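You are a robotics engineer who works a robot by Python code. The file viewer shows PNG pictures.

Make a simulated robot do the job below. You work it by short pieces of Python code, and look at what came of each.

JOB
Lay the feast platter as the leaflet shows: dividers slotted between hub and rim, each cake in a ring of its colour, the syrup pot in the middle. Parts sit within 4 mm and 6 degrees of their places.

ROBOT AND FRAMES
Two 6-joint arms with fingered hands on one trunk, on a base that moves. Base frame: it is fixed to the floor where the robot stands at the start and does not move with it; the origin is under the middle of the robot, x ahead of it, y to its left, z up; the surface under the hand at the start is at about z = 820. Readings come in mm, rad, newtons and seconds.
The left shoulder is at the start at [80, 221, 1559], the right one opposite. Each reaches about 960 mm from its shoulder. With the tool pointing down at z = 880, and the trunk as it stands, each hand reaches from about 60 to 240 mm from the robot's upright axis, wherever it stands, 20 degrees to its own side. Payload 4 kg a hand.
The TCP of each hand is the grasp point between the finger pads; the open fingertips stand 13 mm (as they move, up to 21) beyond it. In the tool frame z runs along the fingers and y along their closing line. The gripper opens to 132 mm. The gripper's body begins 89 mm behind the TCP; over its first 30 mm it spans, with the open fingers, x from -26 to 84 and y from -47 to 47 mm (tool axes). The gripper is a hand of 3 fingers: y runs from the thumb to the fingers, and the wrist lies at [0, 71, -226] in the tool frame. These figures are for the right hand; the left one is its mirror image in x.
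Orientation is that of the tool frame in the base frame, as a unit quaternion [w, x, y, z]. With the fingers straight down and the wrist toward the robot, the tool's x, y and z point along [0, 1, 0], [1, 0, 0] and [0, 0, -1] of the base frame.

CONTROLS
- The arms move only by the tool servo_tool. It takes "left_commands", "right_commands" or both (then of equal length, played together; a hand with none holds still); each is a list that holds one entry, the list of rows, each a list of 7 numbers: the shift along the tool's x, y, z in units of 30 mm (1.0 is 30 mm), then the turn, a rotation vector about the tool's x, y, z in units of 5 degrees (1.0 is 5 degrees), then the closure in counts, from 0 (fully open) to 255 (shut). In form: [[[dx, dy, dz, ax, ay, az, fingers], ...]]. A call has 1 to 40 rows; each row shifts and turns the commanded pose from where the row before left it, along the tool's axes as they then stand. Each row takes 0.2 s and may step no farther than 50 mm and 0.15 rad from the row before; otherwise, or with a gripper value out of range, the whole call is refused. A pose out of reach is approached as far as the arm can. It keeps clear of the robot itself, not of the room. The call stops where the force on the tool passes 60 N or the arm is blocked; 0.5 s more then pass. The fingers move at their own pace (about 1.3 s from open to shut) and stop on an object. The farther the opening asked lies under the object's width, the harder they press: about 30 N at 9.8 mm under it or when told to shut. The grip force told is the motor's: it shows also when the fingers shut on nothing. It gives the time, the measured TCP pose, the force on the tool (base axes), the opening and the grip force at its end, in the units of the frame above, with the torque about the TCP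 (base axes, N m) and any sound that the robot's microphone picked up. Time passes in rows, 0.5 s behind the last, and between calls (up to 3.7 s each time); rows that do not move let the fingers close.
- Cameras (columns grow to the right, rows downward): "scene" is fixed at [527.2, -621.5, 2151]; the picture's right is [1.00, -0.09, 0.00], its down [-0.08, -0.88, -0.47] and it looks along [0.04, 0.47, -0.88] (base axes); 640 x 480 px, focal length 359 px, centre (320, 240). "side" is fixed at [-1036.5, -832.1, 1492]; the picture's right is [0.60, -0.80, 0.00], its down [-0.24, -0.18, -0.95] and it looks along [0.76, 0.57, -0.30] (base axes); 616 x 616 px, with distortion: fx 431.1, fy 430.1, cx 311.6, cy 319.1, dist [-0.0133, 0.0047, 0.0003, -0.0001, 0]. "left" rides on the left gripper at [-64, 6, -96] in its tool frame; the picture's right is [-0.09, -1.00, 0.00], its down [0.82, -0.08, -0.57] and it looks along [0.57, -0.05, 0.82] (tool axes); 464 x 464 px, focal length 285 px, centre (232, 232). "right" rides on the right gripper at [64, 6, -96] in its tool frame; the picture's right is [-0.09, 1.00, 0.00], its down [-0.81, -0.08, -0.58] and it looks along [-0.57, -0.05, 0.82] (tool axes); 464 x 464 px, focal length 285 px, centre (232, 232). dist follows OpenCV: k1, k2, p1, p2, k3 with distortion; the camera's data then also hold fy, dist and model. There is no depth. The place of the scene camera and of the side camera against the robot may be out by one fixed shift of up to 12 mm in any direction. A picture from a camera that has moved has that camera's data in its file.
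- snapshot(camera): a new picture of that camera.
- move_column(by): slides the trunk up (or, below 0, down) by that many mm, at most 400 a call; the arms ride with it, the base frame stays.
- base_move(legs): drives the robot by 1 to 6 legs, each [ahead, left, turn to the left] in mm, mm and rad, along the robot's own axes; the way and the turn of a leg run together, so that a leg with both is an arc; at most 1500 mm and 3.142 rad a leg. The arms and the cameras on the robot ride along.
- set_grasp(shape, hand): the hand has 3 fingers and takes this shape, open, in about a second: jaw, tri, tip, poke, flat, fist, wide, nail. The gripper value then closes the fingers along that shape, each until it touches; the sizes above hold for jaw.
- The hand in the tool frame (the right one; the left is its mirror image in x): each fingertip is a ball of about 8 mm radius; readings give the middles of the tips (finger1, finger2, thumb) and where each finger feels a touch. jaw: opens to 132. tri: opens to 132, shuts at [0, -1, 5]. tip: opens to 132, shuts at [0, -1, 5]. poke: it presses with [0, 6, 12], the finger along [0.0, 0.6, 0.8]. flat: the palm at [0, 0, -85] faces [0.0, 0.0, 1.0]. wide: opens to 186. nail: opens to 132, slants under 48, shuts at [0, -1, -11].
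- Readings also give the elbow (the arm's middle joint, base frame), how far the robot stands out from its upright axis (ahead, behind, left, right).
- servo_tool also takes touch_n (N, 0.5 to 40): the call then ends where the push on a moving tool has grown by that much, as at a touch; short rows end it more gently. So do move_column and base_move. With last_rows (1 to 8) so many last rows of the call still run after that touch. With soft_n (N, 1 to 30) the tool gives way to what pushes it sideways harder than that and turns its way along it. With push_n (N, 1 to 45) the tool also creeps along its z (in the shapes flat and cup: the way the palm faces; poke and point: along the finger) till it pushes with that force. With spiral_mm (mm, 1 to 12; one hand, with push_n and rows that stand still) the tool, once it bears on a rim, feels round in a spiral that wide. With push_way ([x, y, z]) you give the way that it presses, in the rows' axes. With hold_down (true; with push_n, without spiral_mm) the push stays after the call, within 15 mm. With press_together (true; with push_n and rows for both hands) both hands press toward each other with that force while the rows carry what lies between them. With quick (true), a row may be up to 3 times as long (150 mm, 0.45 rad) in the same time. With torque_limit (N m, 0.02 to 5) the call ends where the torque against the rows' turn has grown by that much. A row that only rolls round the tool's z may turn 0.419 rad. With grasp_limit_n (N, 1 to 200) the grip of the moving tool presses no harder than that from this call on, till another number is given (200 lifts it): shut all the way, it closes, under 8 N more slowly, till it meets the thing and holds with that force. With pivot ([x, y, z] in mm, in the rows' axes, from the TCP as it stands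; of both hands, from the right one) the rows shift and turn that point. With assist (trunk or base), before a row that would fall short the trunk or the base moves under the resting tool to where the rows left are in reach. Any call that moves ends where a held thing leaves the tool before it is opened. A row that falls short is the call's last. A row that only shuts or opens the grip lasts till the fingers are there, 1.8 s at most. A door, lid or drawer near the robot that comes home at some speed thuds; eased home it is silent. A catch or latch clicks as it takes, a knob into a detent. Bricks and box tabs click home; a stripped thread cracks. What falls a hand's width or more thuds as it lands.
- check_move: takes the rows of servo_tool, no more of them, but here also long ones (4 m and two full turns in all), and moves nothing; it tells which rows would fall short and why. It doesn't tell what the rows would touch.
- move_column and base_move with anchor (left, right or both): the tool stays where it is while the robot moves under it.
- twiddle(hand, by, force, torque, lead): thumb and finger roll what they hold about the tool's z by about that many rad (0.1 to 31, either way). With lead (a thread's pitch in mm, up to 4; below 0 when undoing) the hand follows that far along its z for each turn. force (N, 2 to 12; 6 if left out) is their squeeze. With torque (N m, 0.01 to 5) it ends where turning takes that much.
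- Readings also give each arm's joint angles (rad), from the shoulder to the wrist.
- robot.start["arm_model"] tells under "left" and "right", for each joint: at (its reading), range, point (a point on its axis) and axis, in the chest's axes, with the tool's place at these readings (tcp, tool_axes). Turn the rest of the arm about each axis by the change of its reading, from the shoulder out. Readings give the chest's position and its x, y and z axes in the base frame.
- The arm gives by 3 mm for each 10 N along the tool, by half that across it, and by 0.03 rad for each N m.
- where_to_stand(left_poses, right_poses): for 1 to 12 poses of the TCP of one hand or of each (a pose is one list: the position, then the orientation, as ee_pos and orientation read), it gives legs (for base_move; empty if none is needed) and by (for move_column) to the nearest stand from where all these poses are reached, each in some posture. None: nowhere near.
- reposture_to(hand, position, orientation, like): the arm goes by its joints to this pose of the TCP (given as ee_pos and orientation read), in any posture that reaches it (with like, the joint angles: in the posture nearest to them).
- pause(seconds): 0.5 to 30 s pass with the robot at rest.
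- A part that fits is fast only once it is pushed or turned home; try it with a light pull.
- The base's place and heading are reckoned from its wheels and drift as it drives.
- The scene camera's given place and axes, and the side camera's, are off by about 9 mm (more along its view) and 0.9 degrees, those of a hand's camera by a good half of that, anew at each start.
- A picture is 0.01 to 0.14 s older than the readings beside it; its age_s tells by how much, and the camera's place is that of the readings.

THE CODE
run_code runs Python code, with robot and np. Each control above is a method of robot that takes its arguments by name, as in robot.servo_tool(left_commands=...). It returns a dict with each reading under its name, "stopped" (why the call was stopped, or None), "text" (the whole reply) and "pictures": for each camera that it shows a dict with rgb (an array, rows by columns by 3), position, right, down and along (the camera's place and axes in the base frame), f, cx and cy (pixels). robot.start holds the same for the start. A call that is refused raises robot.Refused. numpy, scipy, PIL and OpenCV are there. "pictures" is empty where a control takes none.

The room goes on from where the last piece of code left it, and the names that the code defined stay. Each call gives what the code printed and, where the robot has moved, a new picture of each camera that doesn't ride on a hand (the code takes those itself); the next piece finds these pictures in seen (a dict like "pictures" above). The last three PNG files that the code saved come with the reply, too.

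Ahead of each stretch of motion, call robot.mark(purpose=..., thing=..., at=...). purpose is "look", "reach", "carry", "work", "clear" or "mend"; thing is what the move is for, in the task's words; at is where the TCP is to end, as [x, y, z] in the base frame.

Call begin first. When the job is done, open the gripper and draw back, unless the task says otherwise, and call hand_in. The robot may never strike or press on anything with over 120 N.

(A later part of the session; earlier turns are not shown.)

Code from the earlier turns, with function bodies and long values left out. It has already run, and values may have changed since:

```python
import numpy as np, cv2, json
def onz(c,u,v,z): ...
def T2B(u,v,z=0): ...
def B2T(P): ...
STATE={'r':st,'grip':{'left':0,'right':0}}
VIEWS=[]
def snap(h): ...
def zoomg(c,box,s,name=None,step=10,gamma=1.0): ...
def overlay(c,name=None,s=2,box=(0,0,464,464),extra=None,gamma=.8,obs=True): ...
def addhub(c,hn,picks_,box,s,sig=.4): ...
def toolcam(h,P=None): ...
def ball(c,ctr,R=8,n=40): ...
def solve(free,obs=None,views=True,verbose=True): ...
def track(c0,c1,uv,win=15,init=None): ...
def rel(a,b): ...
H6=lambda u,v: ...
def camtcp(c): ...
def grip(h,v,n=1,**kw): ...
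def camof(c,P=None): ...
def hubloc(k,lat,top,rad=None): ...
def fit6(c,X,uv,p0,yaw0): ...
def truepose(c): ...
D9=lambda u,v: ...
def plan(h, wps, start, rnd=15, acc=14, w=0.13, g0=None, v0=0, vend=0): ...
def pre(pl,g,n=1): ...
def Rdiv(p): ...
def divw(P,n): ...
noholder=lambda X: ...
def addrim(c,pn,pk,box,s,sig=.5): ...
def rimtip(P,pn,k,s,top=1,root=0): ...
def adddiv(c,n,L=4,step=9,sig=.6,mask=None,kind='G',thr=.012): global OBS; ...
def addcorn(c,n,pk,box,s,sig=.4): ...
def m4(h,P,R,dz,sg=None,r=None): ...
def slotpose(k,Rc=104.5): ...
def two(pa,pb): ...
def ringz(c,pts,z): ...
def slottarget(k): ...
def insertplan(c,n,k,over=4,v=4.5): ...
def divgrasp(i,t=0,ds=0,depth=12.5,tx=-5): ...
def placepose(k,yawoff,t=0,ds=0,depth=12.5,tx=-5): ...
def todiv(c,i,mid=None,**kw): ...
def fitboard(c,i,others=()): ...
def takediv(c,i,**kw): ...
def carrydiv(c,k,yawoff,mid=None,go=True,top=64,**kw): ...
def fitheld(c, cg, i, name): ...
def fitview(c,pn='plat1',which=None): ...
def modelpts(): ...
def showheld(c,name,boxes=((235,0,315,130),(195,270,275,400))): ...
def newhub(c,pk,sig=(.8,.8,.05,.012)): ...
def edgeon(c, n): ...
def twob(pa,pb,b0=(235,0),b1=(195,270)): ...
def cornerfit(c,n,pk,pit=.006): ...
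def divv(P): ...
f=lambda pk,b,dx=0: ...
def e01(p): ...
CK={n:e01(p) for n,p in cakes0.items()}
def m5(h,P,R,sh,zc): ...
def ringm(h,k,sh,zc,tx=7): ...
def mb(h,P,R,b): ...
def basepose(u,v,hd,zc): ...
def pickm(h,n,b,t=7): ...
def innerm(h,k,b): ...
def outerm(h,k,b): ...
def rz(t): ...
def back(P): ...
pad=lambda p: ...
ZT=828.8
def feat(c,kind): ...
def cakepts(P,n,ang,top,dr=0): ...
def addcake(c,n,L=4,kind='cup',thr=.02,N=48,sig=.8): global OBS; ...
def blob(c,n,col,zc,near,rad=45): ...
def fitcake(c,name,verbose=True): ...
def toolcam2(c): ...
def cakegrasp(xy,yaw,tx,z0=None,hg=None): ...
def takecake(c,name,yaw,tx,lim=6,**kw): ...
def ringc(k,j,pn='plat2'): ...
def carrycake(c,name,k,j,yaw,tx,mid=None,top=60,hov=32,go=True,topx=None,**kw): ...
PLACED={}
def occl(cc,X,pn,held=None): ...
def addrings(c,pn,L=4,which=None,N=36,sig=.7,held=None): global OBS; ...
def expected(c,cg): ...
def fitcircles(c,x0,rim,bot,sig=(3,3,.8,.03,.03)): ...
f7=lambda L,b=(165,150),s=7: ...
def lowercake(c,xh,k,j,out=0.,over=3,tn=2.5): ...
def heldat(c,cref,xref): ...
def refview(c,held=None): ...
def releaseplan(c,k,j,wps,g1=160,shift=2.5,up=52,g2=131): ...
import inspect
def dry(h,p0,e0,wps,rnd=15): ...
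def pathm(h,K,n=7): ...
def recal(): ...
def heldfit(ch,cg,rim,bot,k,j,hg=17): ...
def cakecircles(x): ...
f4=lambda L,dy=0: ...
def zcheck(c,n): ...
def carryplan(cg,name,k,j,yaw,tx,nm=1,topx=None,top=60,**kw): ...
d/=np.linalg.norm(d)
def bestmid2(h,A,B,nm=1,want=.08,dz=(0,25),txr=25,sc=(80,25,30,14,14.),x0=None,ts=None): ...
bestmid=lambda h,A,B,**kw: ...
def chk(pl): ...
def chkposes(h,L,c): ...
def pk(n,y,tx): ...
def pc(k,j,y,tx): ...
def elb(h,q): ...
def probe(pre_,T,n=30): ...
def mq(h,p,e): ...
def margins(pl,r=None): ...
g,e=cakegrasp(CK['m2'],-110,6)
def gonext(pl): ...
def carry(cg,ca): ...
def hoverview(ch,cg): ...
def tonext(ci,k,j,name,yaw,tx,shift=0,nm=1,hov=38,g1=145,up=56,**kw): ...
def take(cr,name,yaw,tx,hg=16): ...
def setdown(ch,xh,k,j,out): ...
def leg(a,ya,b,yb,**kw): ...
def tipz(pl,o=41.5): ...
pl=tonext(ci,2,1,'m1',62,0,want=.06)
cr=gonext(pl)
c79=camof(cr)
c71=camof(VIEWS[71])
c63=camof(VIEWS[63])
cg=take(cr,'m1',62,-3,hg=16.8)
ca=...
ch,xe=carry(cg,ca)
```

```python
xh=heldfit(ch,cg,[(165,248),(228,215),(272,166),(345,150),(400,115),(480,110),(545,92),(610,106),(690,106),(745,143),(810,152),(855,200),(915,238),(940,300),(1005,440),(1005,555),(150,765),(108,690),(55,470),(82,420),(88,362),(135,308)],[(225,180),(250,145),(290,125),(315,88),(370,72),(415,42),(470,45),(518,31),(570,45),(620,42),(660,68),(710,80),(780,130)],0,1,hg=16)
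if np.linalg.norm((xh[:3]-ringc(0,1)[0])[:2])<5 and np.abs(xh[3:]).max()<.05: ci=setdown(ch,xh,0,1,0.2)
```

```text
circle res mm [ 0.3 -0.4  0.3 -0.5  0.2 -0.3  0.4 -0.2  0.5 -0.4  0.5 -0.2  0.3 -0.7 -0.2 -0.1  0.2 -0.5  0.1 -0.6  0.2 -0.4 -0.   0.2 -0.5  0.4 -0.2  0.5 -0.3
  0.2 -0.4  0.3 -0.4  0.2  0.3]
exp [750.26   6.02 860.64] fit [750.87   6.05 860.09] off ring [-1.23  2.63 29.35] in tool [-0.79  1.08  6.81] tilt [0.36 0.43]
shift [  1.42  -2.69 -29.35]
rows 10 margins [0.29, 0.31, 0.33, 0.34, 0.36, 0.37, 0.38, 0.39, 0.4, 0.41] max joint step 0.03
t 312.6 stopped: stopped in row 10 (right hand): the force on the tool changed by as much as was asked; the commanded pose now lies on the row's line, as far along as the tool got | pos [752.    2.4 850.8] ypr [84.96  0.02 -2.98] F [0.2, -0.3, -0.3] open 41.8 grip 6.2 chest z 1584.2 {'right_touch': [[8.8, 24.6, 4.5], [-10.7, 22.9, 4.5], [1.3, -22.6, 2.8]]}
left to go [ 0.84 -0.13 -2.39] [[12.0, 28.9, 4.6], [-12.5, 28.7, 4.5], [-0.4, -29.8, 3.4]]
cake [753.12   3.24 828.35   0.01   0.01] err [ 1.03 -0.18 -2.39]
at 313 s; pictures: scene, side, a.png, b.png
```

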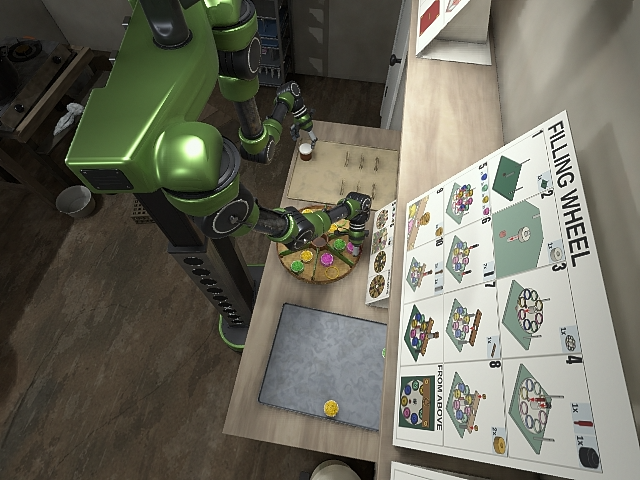

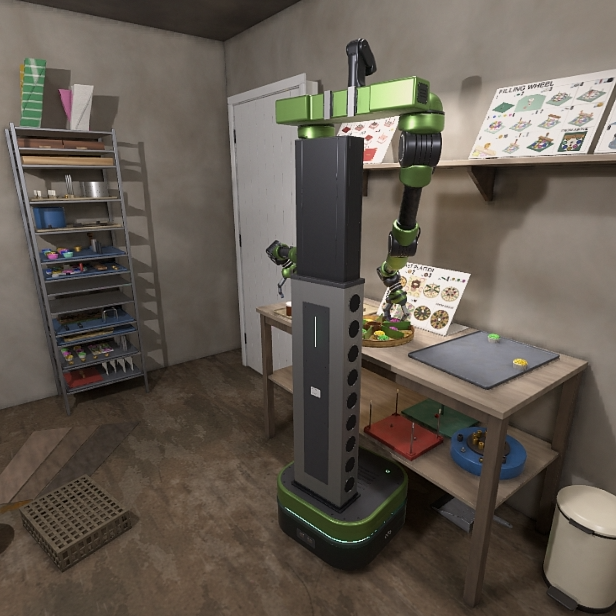

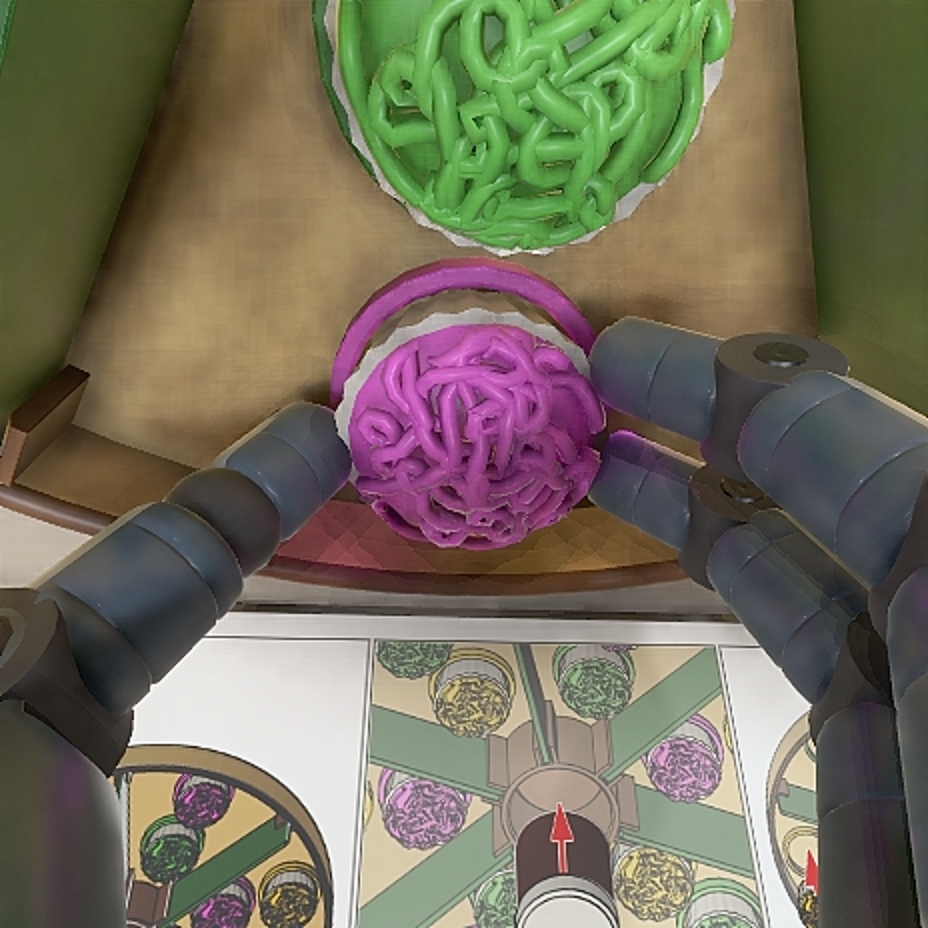

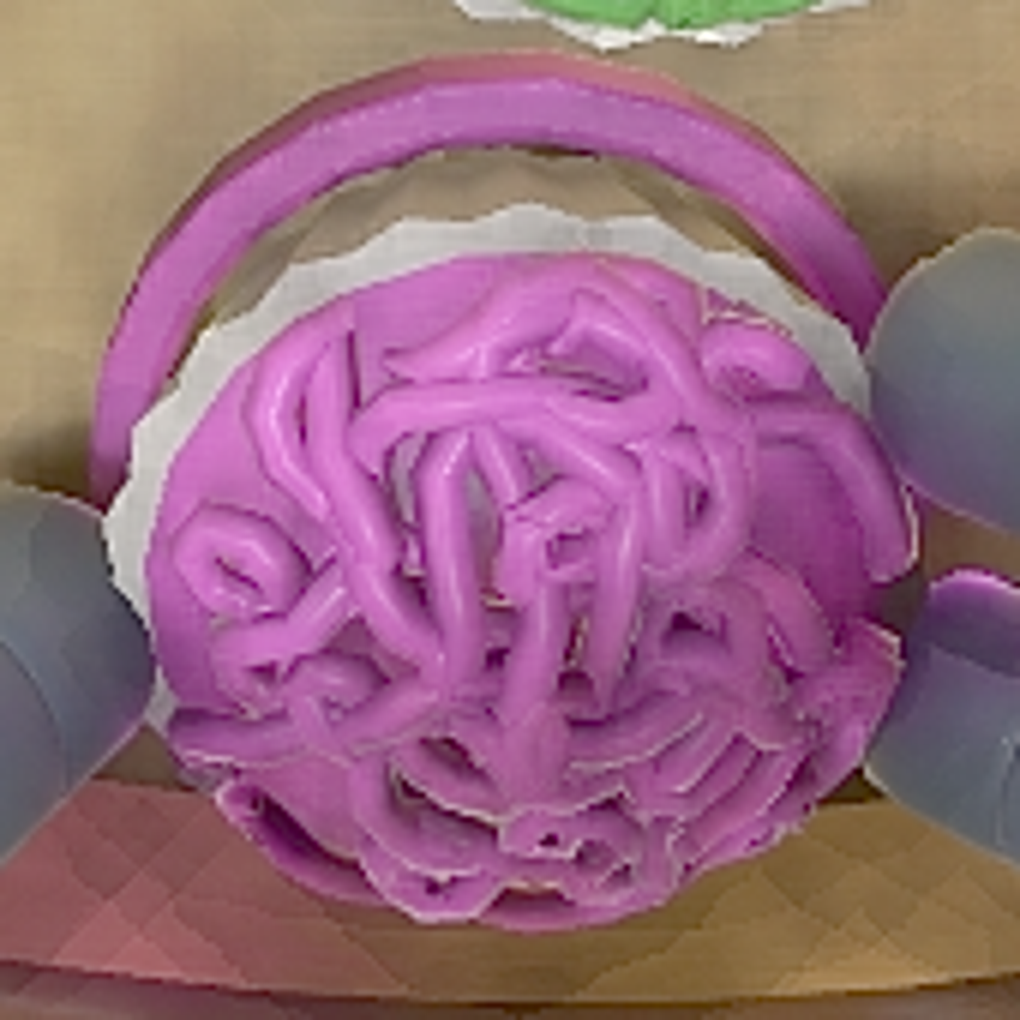

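```python
PLACED[(0,1)]=ringc(0,1)[0]
HP=np.array([[x,y,z] for x in (-28,28) for y,z in ((-50,5),(50,5),(-70,-40),(70,-40),(-50,-138),(90,-138))]+[[84,y,z] for y in (-47,47) for z in (-89,-130)]+[[50*np.cos(a),71+50*np.sin(a),z] for a in np.arange(8)*np.pi/4 for z in (-190,-270)])
def leafclear(pl):
    o=[];w=[]
    for p,R in pl['poses']:
        X=p+HP@R.T;U=np.array([B2T(x[:2]) for x in X]);du=802+.25*(X[:,2]-822)-U[:,0];dv=np.maximum(-25-U[:,1],U[:,1]-390)
        o.append(round(np.hypot(np.maximum(du,0),np.maximum(dv,0)).min()));w.append(985-U[:,0].max())
    print('leaflet clearance',o,'wall',round(min(w)));return min(o)
print(B2T(ringc(0,1)[0][:2]),B2T(CK['g3']),T2B(np.array([745,-70.])) )
g,e=cakegrasp(CK['g3'],110,0);w1=np.r_[np.array(T2B(np.array([752,-60.])))[:2],905];d=(w1-g)*[1,1,0];d/=np.linalg.norm(d)
pl=releaseplan(ci,0,1,[(w1,(100,0,0),44),(g+20*d+[0,0,53],e,44),(g+[0,0,38],e,16)],shift=0,g1=145,up=56);pl['at']=g;pl['name']='g3';leafclear(pl)
```

```text
Traceback (most recent call last):
  File "code138", line 9, in <module>
    print(B2T(ringc(0,1)[0][:2]),B2T(CK['g3']),T2B(np.array([745,-70.])) )
                                               ~~~^^^^^^^^^^^^^^^^^^^^^^
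TypeError: T2B() missing 1 required positional argument: 'v'
at 313 s; pictures: none, as the robot has not moved
```

```python
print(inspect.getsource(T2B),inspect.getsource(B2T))
print(B2T(ringc(0,1)[0][:2]),B2T(CK['g3']),T2B(745,-70.))
# leaflet corner as seen from the right hand over the last pink cake
print('leaflet corner',[B2T(onz(camof(VIEWS[79]),u/2,v/2,ZT-4)[:2]) for u,v in ((790,752),(850,743),(786,895))])
g,e=cakegrasp(CK['g3'],110,0);w1=np.r_[np.array(T2B(748,-70.))[:2],905];d=(w1-g)*[1,1,0];d/=np.linalg.norm(d)
pl=releaseplan(ci,0,1,[(w1,(100,0,0),44),(g+20*d+[0,0,53],e,44),(g+[0,0,38],e,16)],shift=0,g1=145,up=56);pl['at']=g;pl['name']='g3';leafclear(pl)
```

```text
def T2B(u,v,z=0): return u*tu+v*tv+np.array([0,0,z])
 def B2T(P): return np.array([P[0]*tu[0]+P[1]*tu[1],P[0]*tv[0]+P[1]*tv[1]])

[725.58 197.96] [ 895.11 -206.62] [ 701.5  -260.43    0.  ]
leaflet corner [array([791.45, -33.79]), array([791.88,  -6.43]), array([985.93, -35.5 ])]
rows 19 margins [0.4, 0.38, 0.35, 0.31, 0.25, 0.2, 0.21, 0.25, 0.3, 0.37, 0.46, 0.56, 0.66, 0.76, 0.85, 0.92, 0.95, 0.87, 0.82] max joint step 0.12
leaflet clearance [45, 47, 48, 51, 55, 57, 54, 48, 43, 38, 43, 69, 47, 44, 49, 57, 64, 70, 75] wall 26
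at 313 s; pictures: scene, side
```

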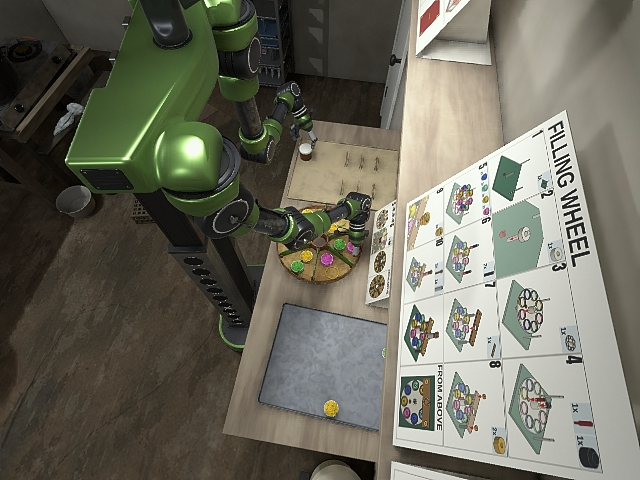

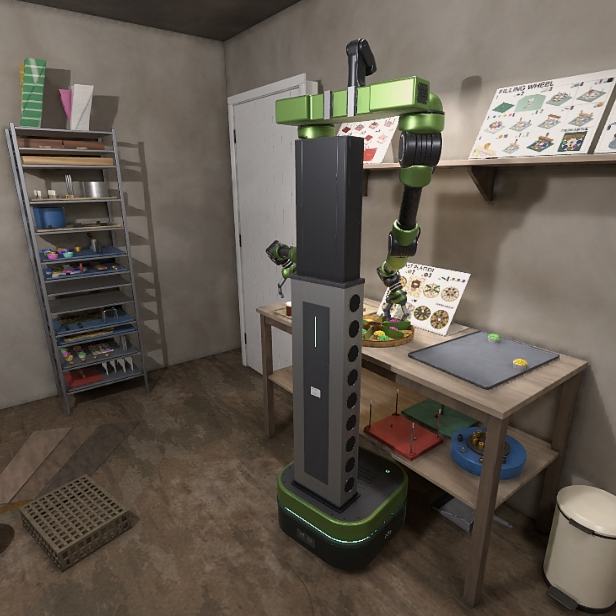

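```python
def leafclear(pl):
    o=[];w=[]
    for p,R in pl['poses']:
        X=p+HP@R.T;U=np.array([B2T(x[:2]) for x in X]);du=791+.25*(X[:,2]-822)-U[:,0];dv=np.maximum(-36-U[:,1],U[:,1]-390)
        o.append(round(np.hypot(np.maximum(du,0),np.maximum(dv,0)).min()));w.append(985-U[:,0].max())
    print('leaflet clearance',o,'wall',round(min(w)));return min(o)
if leafclear(pl)>20: cr=gonext(pl)
```

```text
leaflet clearance [34, 36, 37, 40, 44, 46, 43, 37, 32, 27, 28, 58, 35, 29, 34, 41, 50, 59, 64] wall 26
t 317.8 stopped: None | pos [ 812.  -431.4  885.6] ypr [110.28  -0.36  -0.05] F [-0.2, 0.3, -0.2] open 63.3 grip 0.0 chest z 1584.2 {}
ck_g3 [810.1528, -432.5757, 828.652, -0.0, 0.0] +- [0.0932, 0.0909, 0.0956, 0.0001, 0.0001]
[('ck_g3', 83, 50, 0.71)]
g3 blob [ 810.58 -432.2 ] fit [ 810.15 -432.58] was [ 811.13 -431.25]
dz -1.9310742441515458
at 318 s; pictures: scene, side, a.png
```

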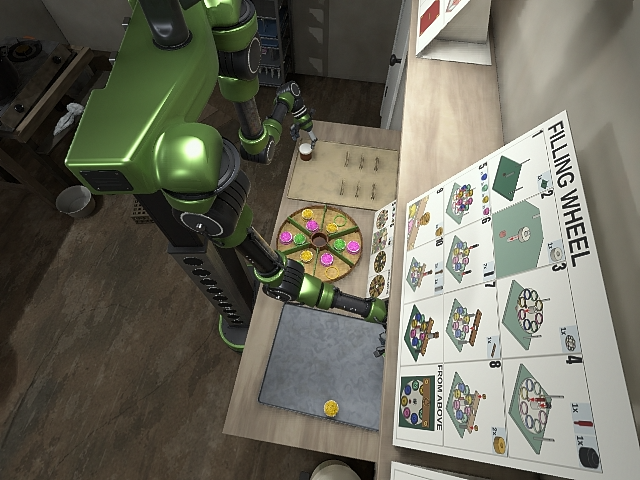

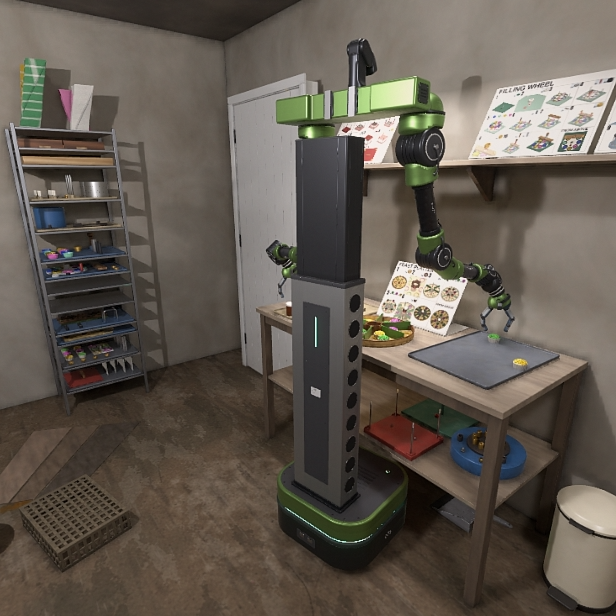

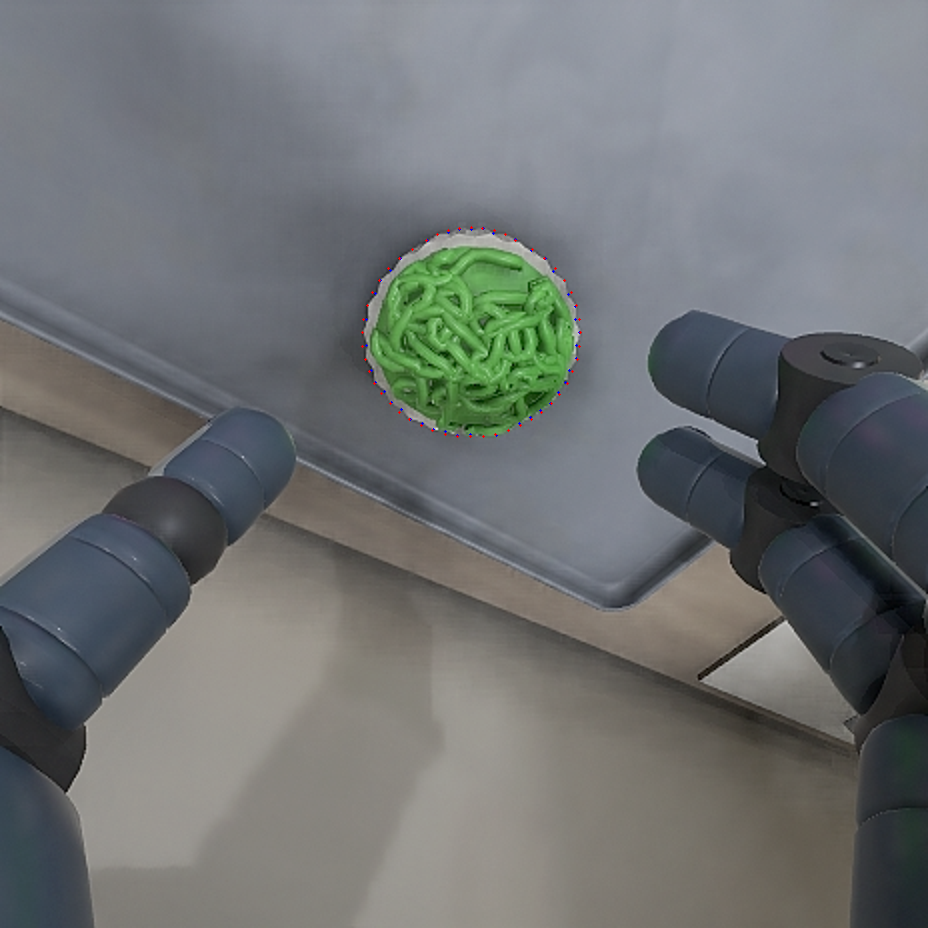

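```python
cg=take(cr,'g3',110,0)
if cg is not None:
    w1=np.r_[np.array(T2B(752,-70.))[:2],905]
    ca=dict(name='g3',k=1,j=1,yaw=146,tx=0,mid=[(w1,(122,0,0),None,42)]);pl=carrycake(cg,go=False,**ca);leafclear(pl)
```

```text
rows 8 margins [0.8, 0.78, 0.76, 0.73, 0.71, 0.68, 0.65, 0.63] max joint step 0.03
t 319.9 stopped: None | pos [ 811.4 -432.4  848.1] ypr [110.28   0.19  -0.27] F [-0.4, -0.4, 0.4] open 63.3 grip 0.1 chest z 1584.1 {}
t 321.7 stopped: None | pos [ 811.3 -432.1  848.4] ypr [110.28   0.21  -0.15] F [-0.7, -0.2, 0.6] open 42.5 grip 6.3 chest z 1584.1 {'right_touch': [[10.4, 22.6, 3.8], [-7.8, 24.1, 3.4], [-1.8, -23.3, 3.7]]}
[[12.6, 29.3, 5.6], [-12.6, 28.7, 4.3], [-0.1, -29.6, 3.9]]
tcp [ 810.9  -432.72  848.36] aim [ 810.53 -433.61  848.14]
touch r,h 24.3 15.9
touch r,h 25.2 16.2
touch r,h 23.8 15.8
rows 20 margins [0.67, 0.74, 0.86, 0.96, 0.93, 0.9, 0.87, 0.83, 0.78, 0.72, 0.68, 0.64, 0.61, 0.59, 0.59, 0.6, 0.61, 0.64, 0.59, 0.53] max joint step 0.14
leaflet clearance [65, 63, 55, 42, 37, 33, 48, 39, 13, 19, 28, 37, 47, 56, 66, 76, 84, 89, 86, 84] wall 26
at 322 s; pictures: scene, side, a.png
```

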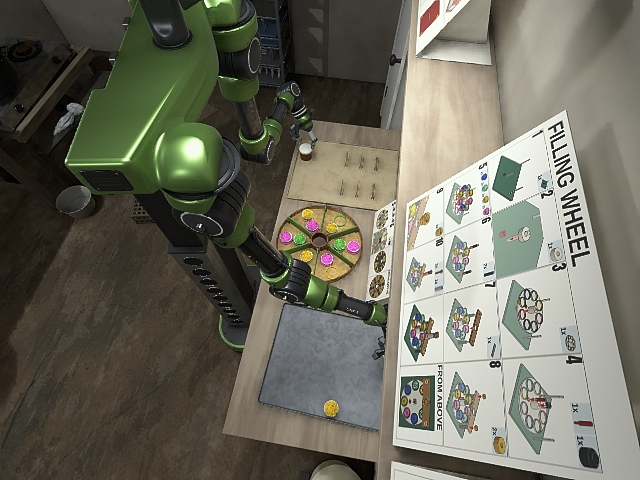

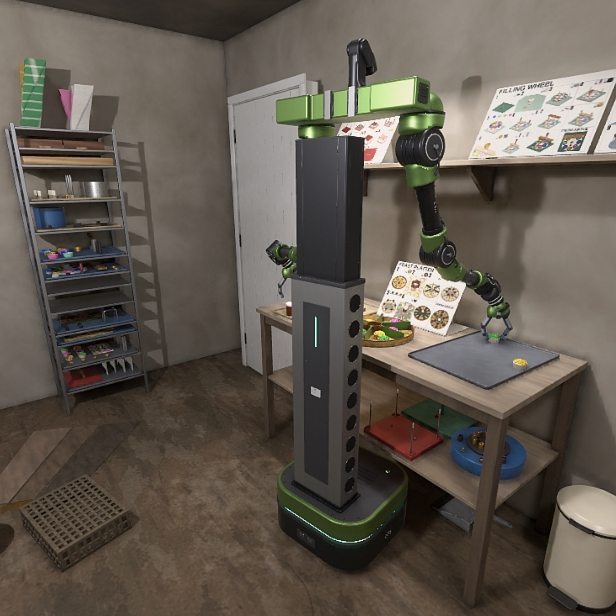

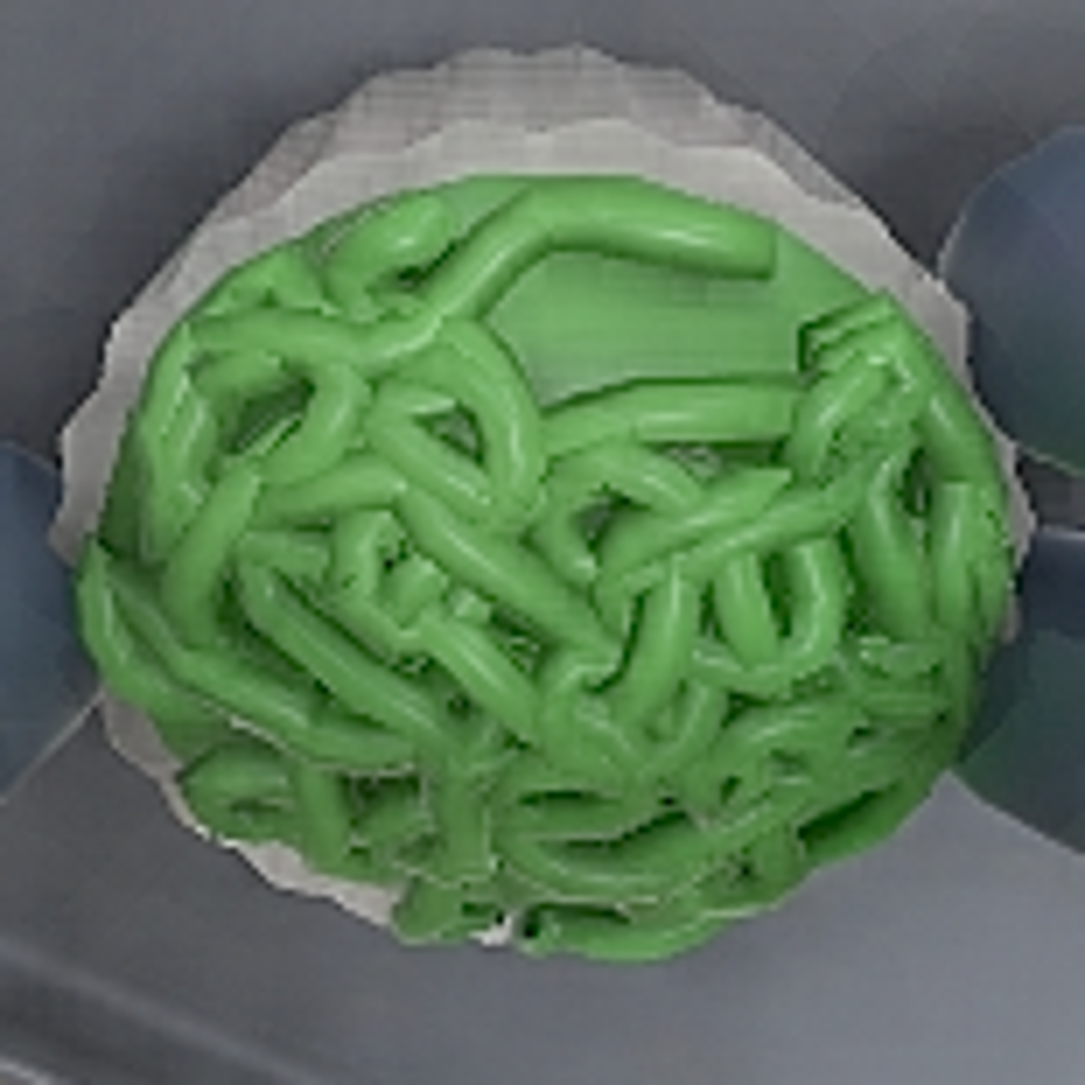

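```python
w1=np.r_[np.array(T2B(725,-80.))[:2],905]
ca=dict(name='g3',k=1,j=1,yaw=146,tx=0,mid=[(w1,(122,0,0),None,42)]);pl=carrycake(cg,go=False,**ca)
if leafclear(pl)>25: ch,xe=carry(cg,ca)
```

```text
rows 21 margins [0.67, 0.73, 0.85, 0.96, 0.94, 0.92, 0.89, 0.87, 0.81, 0.75, 0.7, 0.65, 0.61, 0.59, 0.58, 0.58, 0.59, 0.61, 0.64, 0.59, 0.53] max joint step 0.14
leaflet clearance [65, 63, 56, 45, 44, 47, 57, 70, 45, 36, 42, 48, 54, 61, 67, 74, 81, 86, 89, 86, 84] wall 26
rows 21 margins [0.67, 0.73, 0.85, 0.96, 0.94, 0.92, 0.89, 0.87, 0.81, 0.75, 0.7, 0.65, 0.61, 0.59, 0.58, 0.58, 0.59, 0.61, 0.64, 0.59, 0.53] max joint step 0.14
t 326.4 stopped: None | pos [719.8 141.3 878.8] ypr [145.79   0.16   0.3 ] F [-0.3, 0.7, -1.0] open 41.9 grip 5.7 chest z 1583.2 {'right_touch': [[10.6, 22.7, 3.9], [-7.7, 23.8, 4.0], [-0.7, -22.8, 2.9]]}
[('rings', 85, 27, 0.34)]
view corr [ 0.74  0.5  -0.64]
[719.17 140.39 861.7   -0.    -0.01]
at 326 s; pictures: scene, side, a.png, b.png
```

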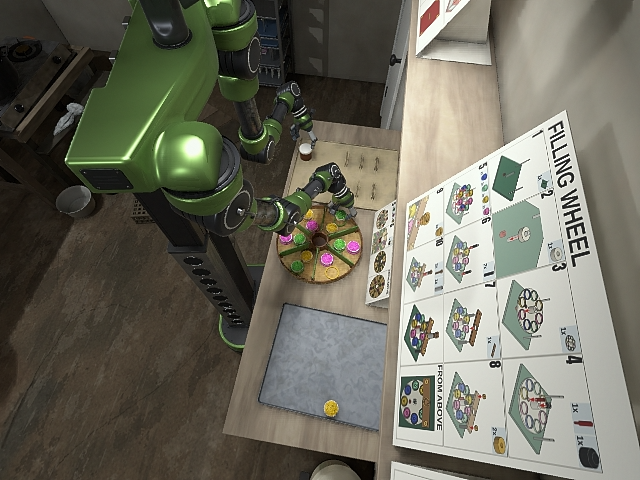

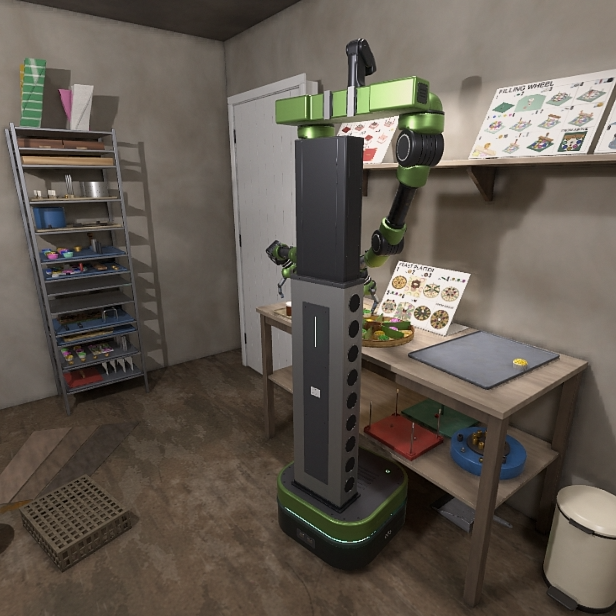

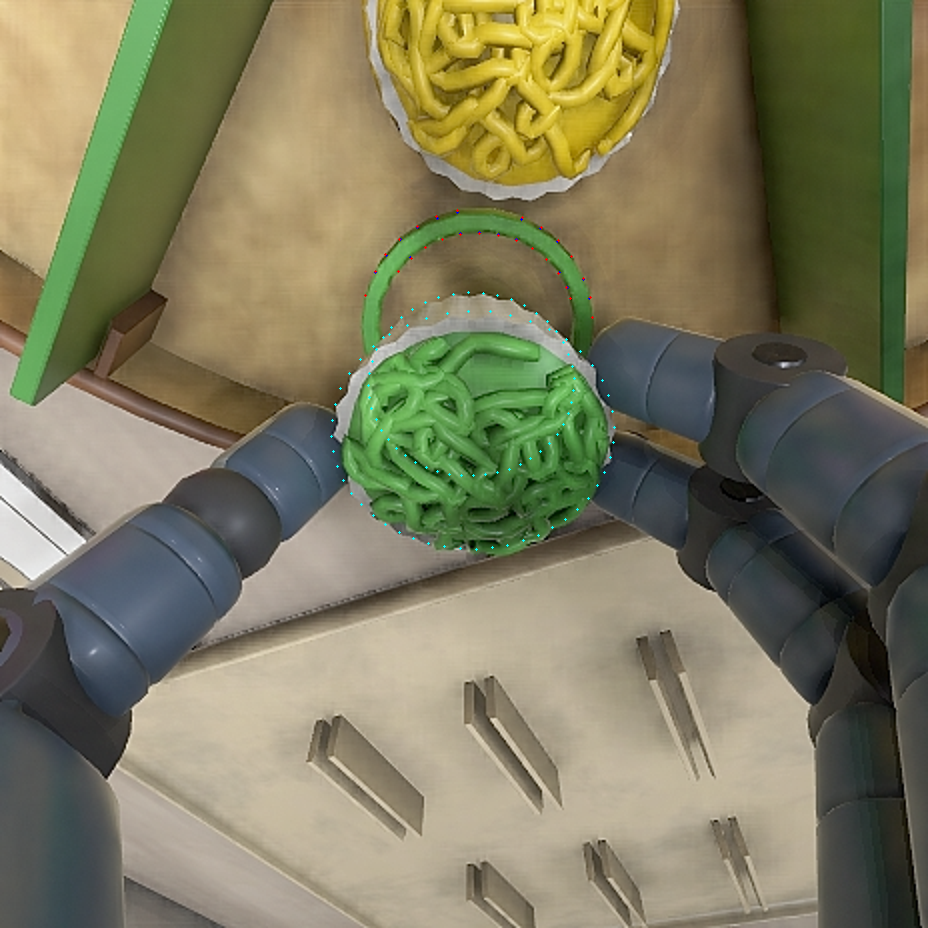

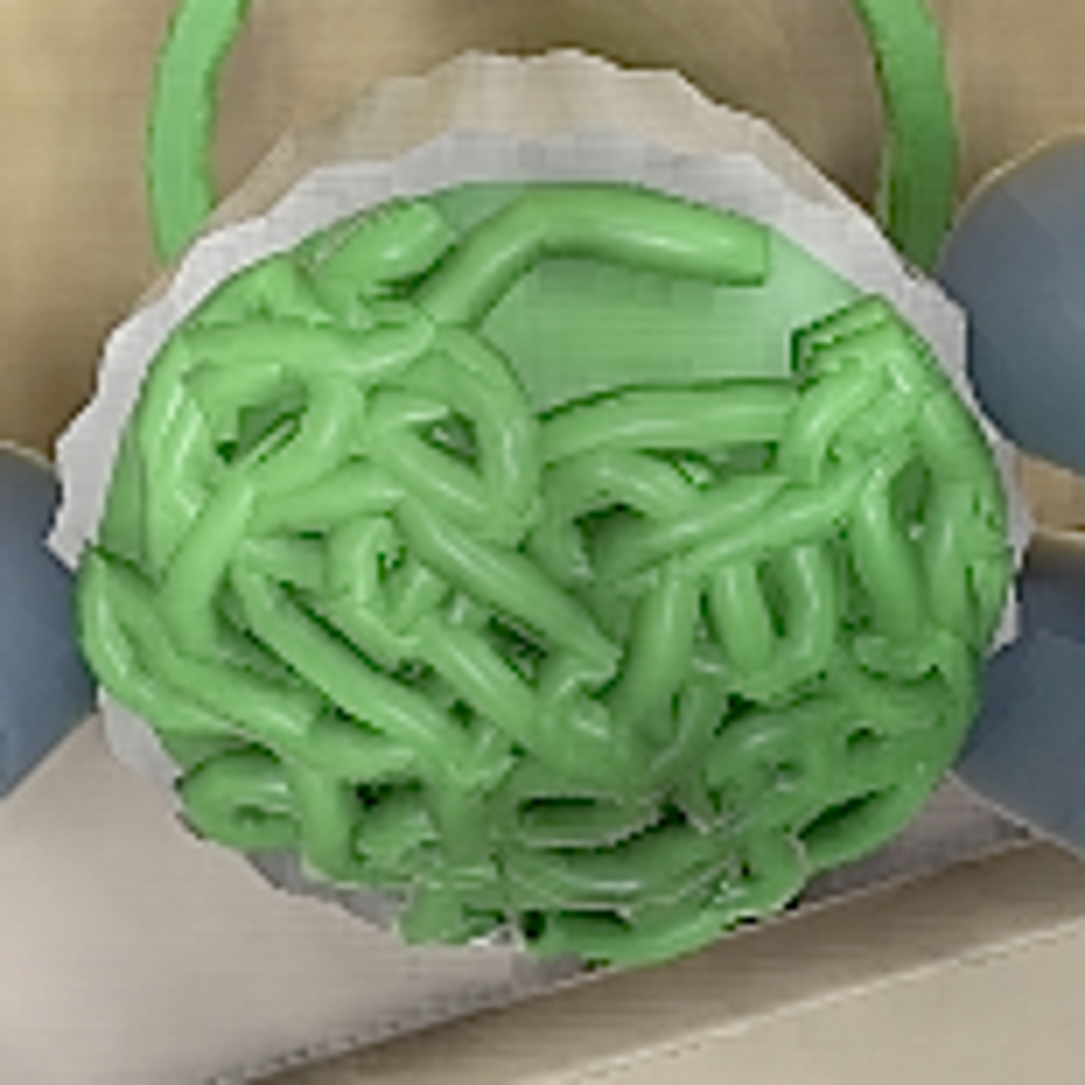

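```python
xh=heldfit(ch,cg,[(200,243),(265,215),(315,170),(395,158),(455,132),(535,140),(610,128),(670,152),(750,156),(795,196),(870,215),(965,315),(1015,455),(1035,525),(1015,630),(495,945),(380,925),(280,885),(180,815),(108,745),(50,542),(65,490),(58,440),(98,395),(108,338)],[(290,130),(345,113),(370,85),(425,74),(470,51),(525,59),(570,49),(620,69),(672,70),(712,103),(762,118)],1,1,hg=15)
if np.linalg.norm((xh[:3]-ringc(1,1)[0])[:2])<5 and np.abs(xh[3:]).max()<.05: ci=setdown(ch,xh,1,1,0.2)
```

```text
circle res mm [ 0.2 -0.4  0.4 -0.4  0.2 -0.5  0.2 -0.5  0.3 -0.5  0.5  0.2 -0.5  0.1 -0.2  0.1  0.  -0.1 -0.2  0.2 -0.1 -0.6  0.3 -0.6  0.3  0.4 -0.5  0.2 -0.2
  0.4 -0.3  0.3 -0.4  0.3 -0.4  0.3]
exp [719.17 140.39 861.7 ] fit [719.33 140.81 861.52] off ring [ 2.6   0.92 30.78] in tool [-0.73  1.33  4.73] tilt [-1.4  -0.18]
shift [ -2.46  -0.78 -30.78]
rows 10 margins [0.5, 0.48, 0.45, 0.42, 0.38, 0.36, 0.33, 0.31, 0.29, 0.26] max joint step 0.03
t 329.3 stopped: stopped in row 10 (right hand): the force on the tool changed by as much as was asked; the commanded pose now lies on the row's line, as far along as the tool got | pos [717.4 140.1 847.3] ypr [145.79   0.16   0.3 ] F [-0.1, 0.4, -0.3] open 41.9 grip 5.7 chest z 1583.2 {'right_touch': [[10.1, 23.3, 3.8], [-9.5, 23.5, 3.9], [-0.9, -22.7, 2.8]]}
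left to go [-0.39  0.68 -1.72] [[12.6, 29.3, 5.6], [-12.2, 28.1, 5.2], [0.2, -29.3, 4.1]]
cake [716.48 140.71 829.02  -0.02  -0.  ] err [-0.25  0.82 -1.72]
at 329 s; pictures: scene, side, a.png, b.png
```

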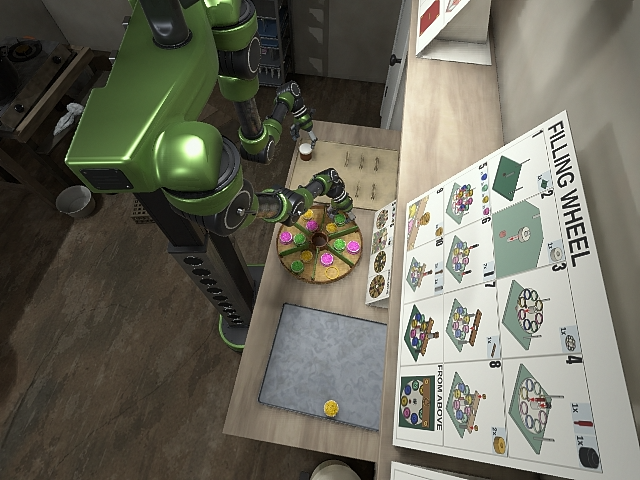

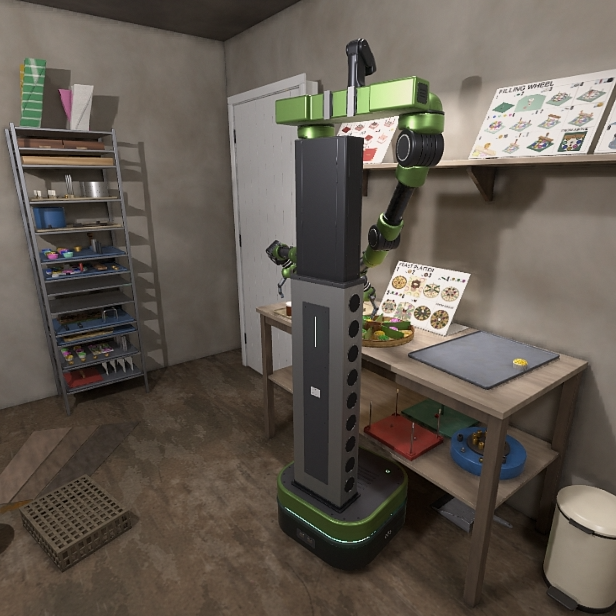

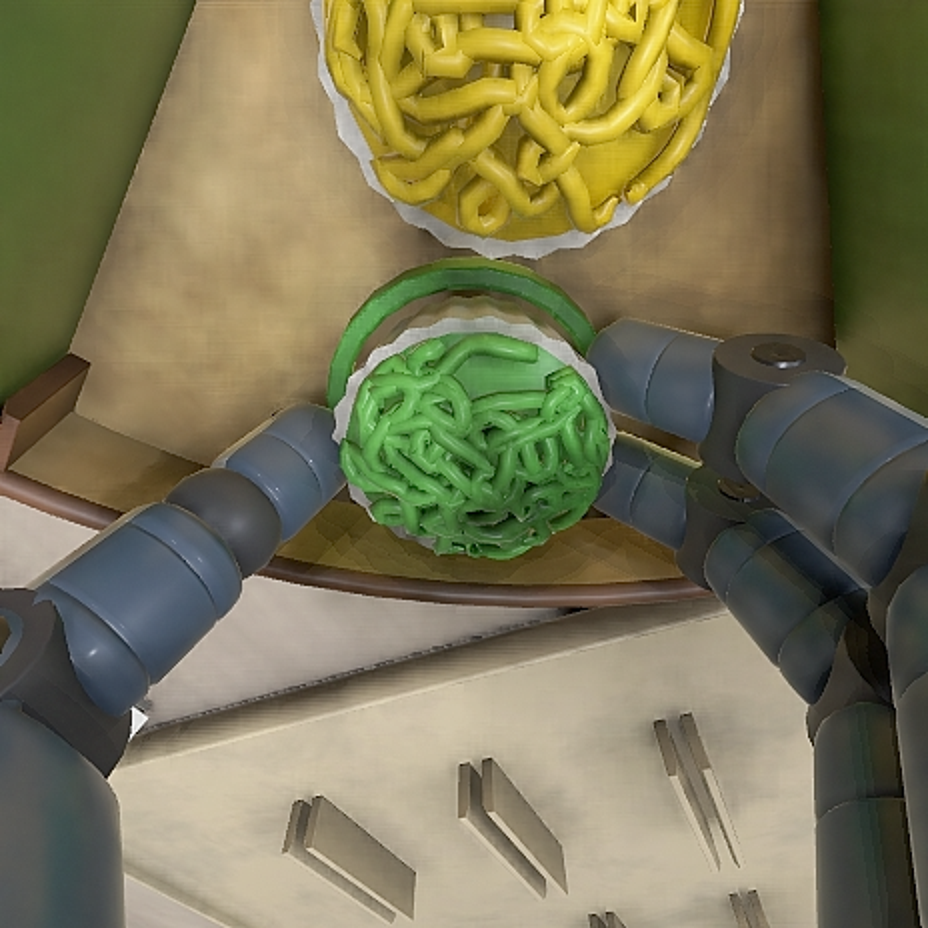

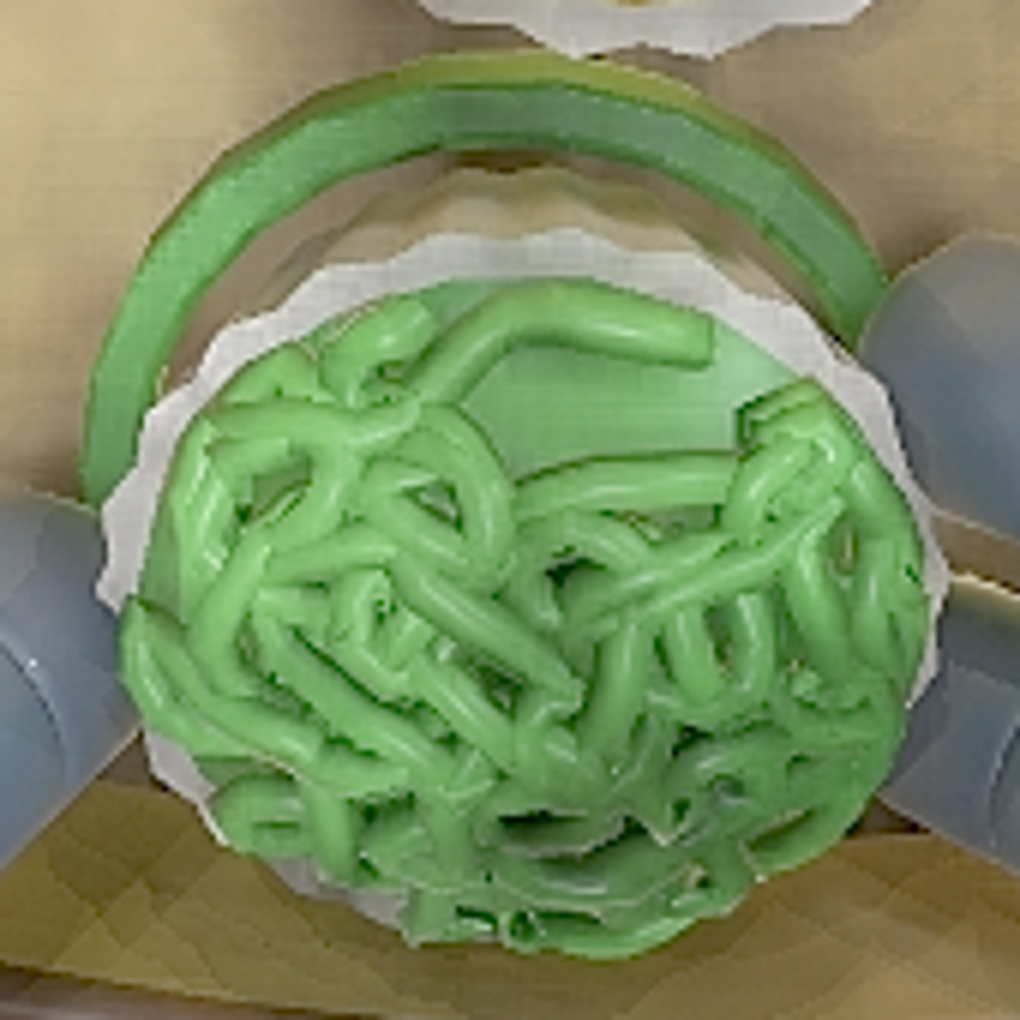

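```python
PLACED[(1,1)]=ringc(1,1)[0]
pl=tonext(ci,1,1,'y3',95,3,want=.15)
if pl['m']>.04 and leafclear(pl)>25: cr=gonext(pl)
```

```text
min margin 0.29 offsets [[0.0, 0.0, 0.0, 0.0, 0.0]]
rows 25 margins [0.28, 0.34, 0.4, 0.47, 0.59, 0.62, 0.58, 0.56, 0.54, 0.54, 0.56, 0.59, 0.63, 0.69, 0.76, 0.79, 0.79, 0.81, 0.84, 0.84, 0.76, 0.71, 0.69, 0.68, 0.67] max joint step 0.17
leaflet clearance [76, 78, 79, 82, 87, 89, 87, 84, 81, 78, 76, 73, 71, 72, 86, 117, 138, 158, 185, 213, 239, 262, 278, 287, 293] wall 222
t 336.3 stopped: None | pos [ 583.1 -583.   884.7] ypr [94.93  0.01  2.98] F [0.3, -0.2, 0.6] open 64.0 grip 0.0 chest z 1584.5 {}
ck_y3 [583.8322, -581.9045, 828.8581, -0.0, -0.0] +- [0.1002, 0.0827, 0.0954, 0.0001, 0.0001]
[('ck_y3', 87, 50, 0.58)]
y3 blob [ 584.47 -582.03] fit [ 583.83 -581.9 ] was [ 582.47 -580.73]
dz 0.828619111054536
at 336 s; pictures: scene, side, a.png
```

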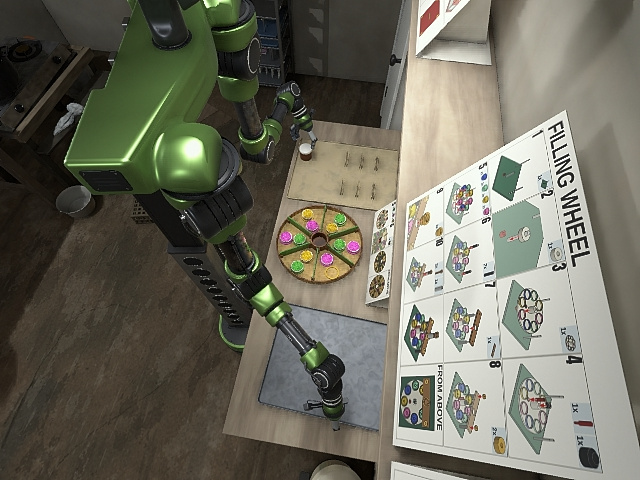

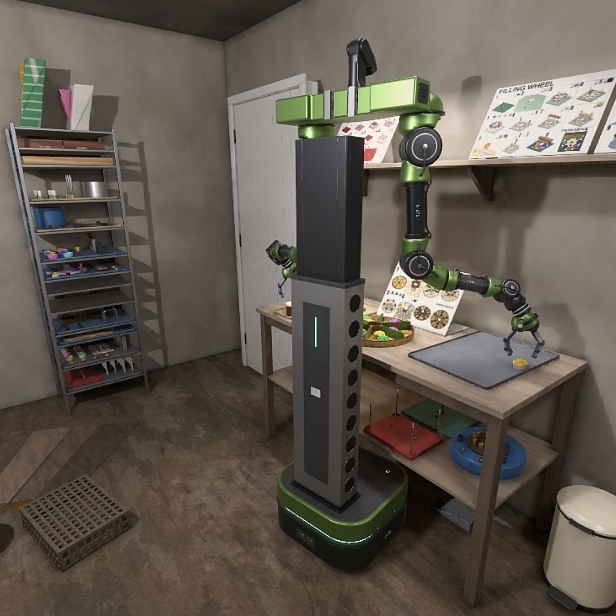

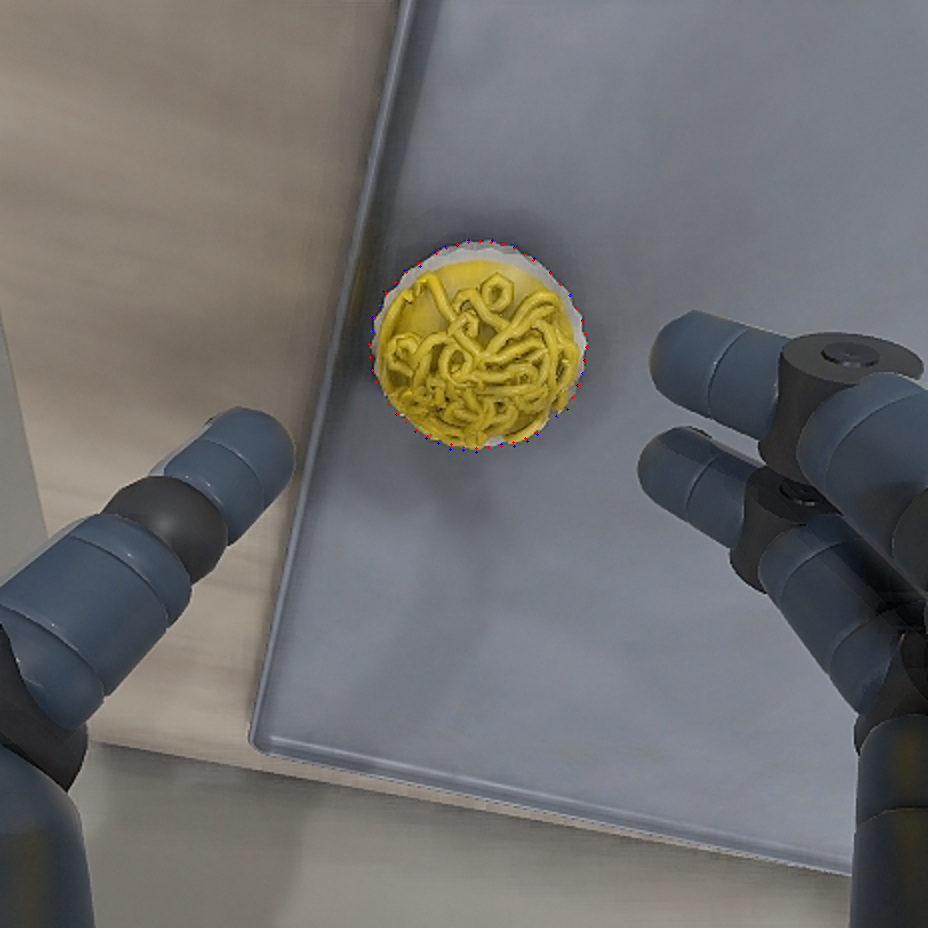

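```python
cg=take(cr,'y3',95,3,hg=16.3)
if cg is not None:
    ca=carryplan(cg,'y3',5,1,184,3,want=.15);leafclear(carrycake(cg,go=False,**ca));print(ca)
```

```text
rows 8 margins [0.69, 0.7, 0.71, 0.72, 0.74, 0.75, 0.76, 0.77] max joint step 0.02
t 338.5 stopped: None | pos [ 583.  -581.8  849.1] ypr [94.93  0.01  2.98] F [0.0, 0.5, 0.6] open 64.0 grip 0.1 chest z 1584.5 {}
t 340.0 stopped: None | pos [ 583.2 -581.8  848.8] ypr [94.93  0.01  2.98] F [0.7, 0.1, 0.6] open 43.1 grip 6.2 chest z 1584.5 {'right_touch': [[9.9, 23.6, 3.7], [-8.8, 23.2, 3.5], [-1.3, -22.1, 3.3]]}
[[12.0, 28.4, 4.7], [-11.9, 29.6, 5.3], [-0.3, -29.7, 4.0]]
tcp [ 583.38 -582.55  848.83] aim [ 583.91 -582.76  850.15]
touch r,h 25.0 15.1
touch r,h 23.9 15.3
touch r,h 22.9 17.9
min margin 0.15 offsets [[-8.7, 0.0, -1.2, -0.6, 0.7]]
rows 18 margins [0.75, 0.73, 0.7, 0.64, 0.58, 0.54, 0.52, 0.52, 0.55, 0.57, 0.6, 0.62, 0.63, 0.61, 0.58, 0.56, 0.58, 0.6] max joint step 0.15
rows 18 margins [0.75, 0.73, 0.7, 0.64, 0.58, 0.54, 0.52, 0.52, 0.55, 0.57, 0.6, 0.62, 0.63, 0.61, 0.58, 0.56, 0.58, 0.6] max joint step 0.15
leaflet clearance [289, 289, 285, 270, 250, 229, 204, 183, 146, 109, 81, 76, 85, 88, 92, 94, 91, 89] wall 216
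{'name': 'y3', 'k': 5, 'j': 1, 'yaw': 184, 'tx': 3, 'mid': [(array([ 627.61, -332.76,  904.56]), (np.float64(138.2270292404295), np.float64(0.7412710537607916), np.float64(2.356344487267184)), None, 42)], 'topx': None, 'top': 60}
at 340 s; pictures: scene, side, a.png
```

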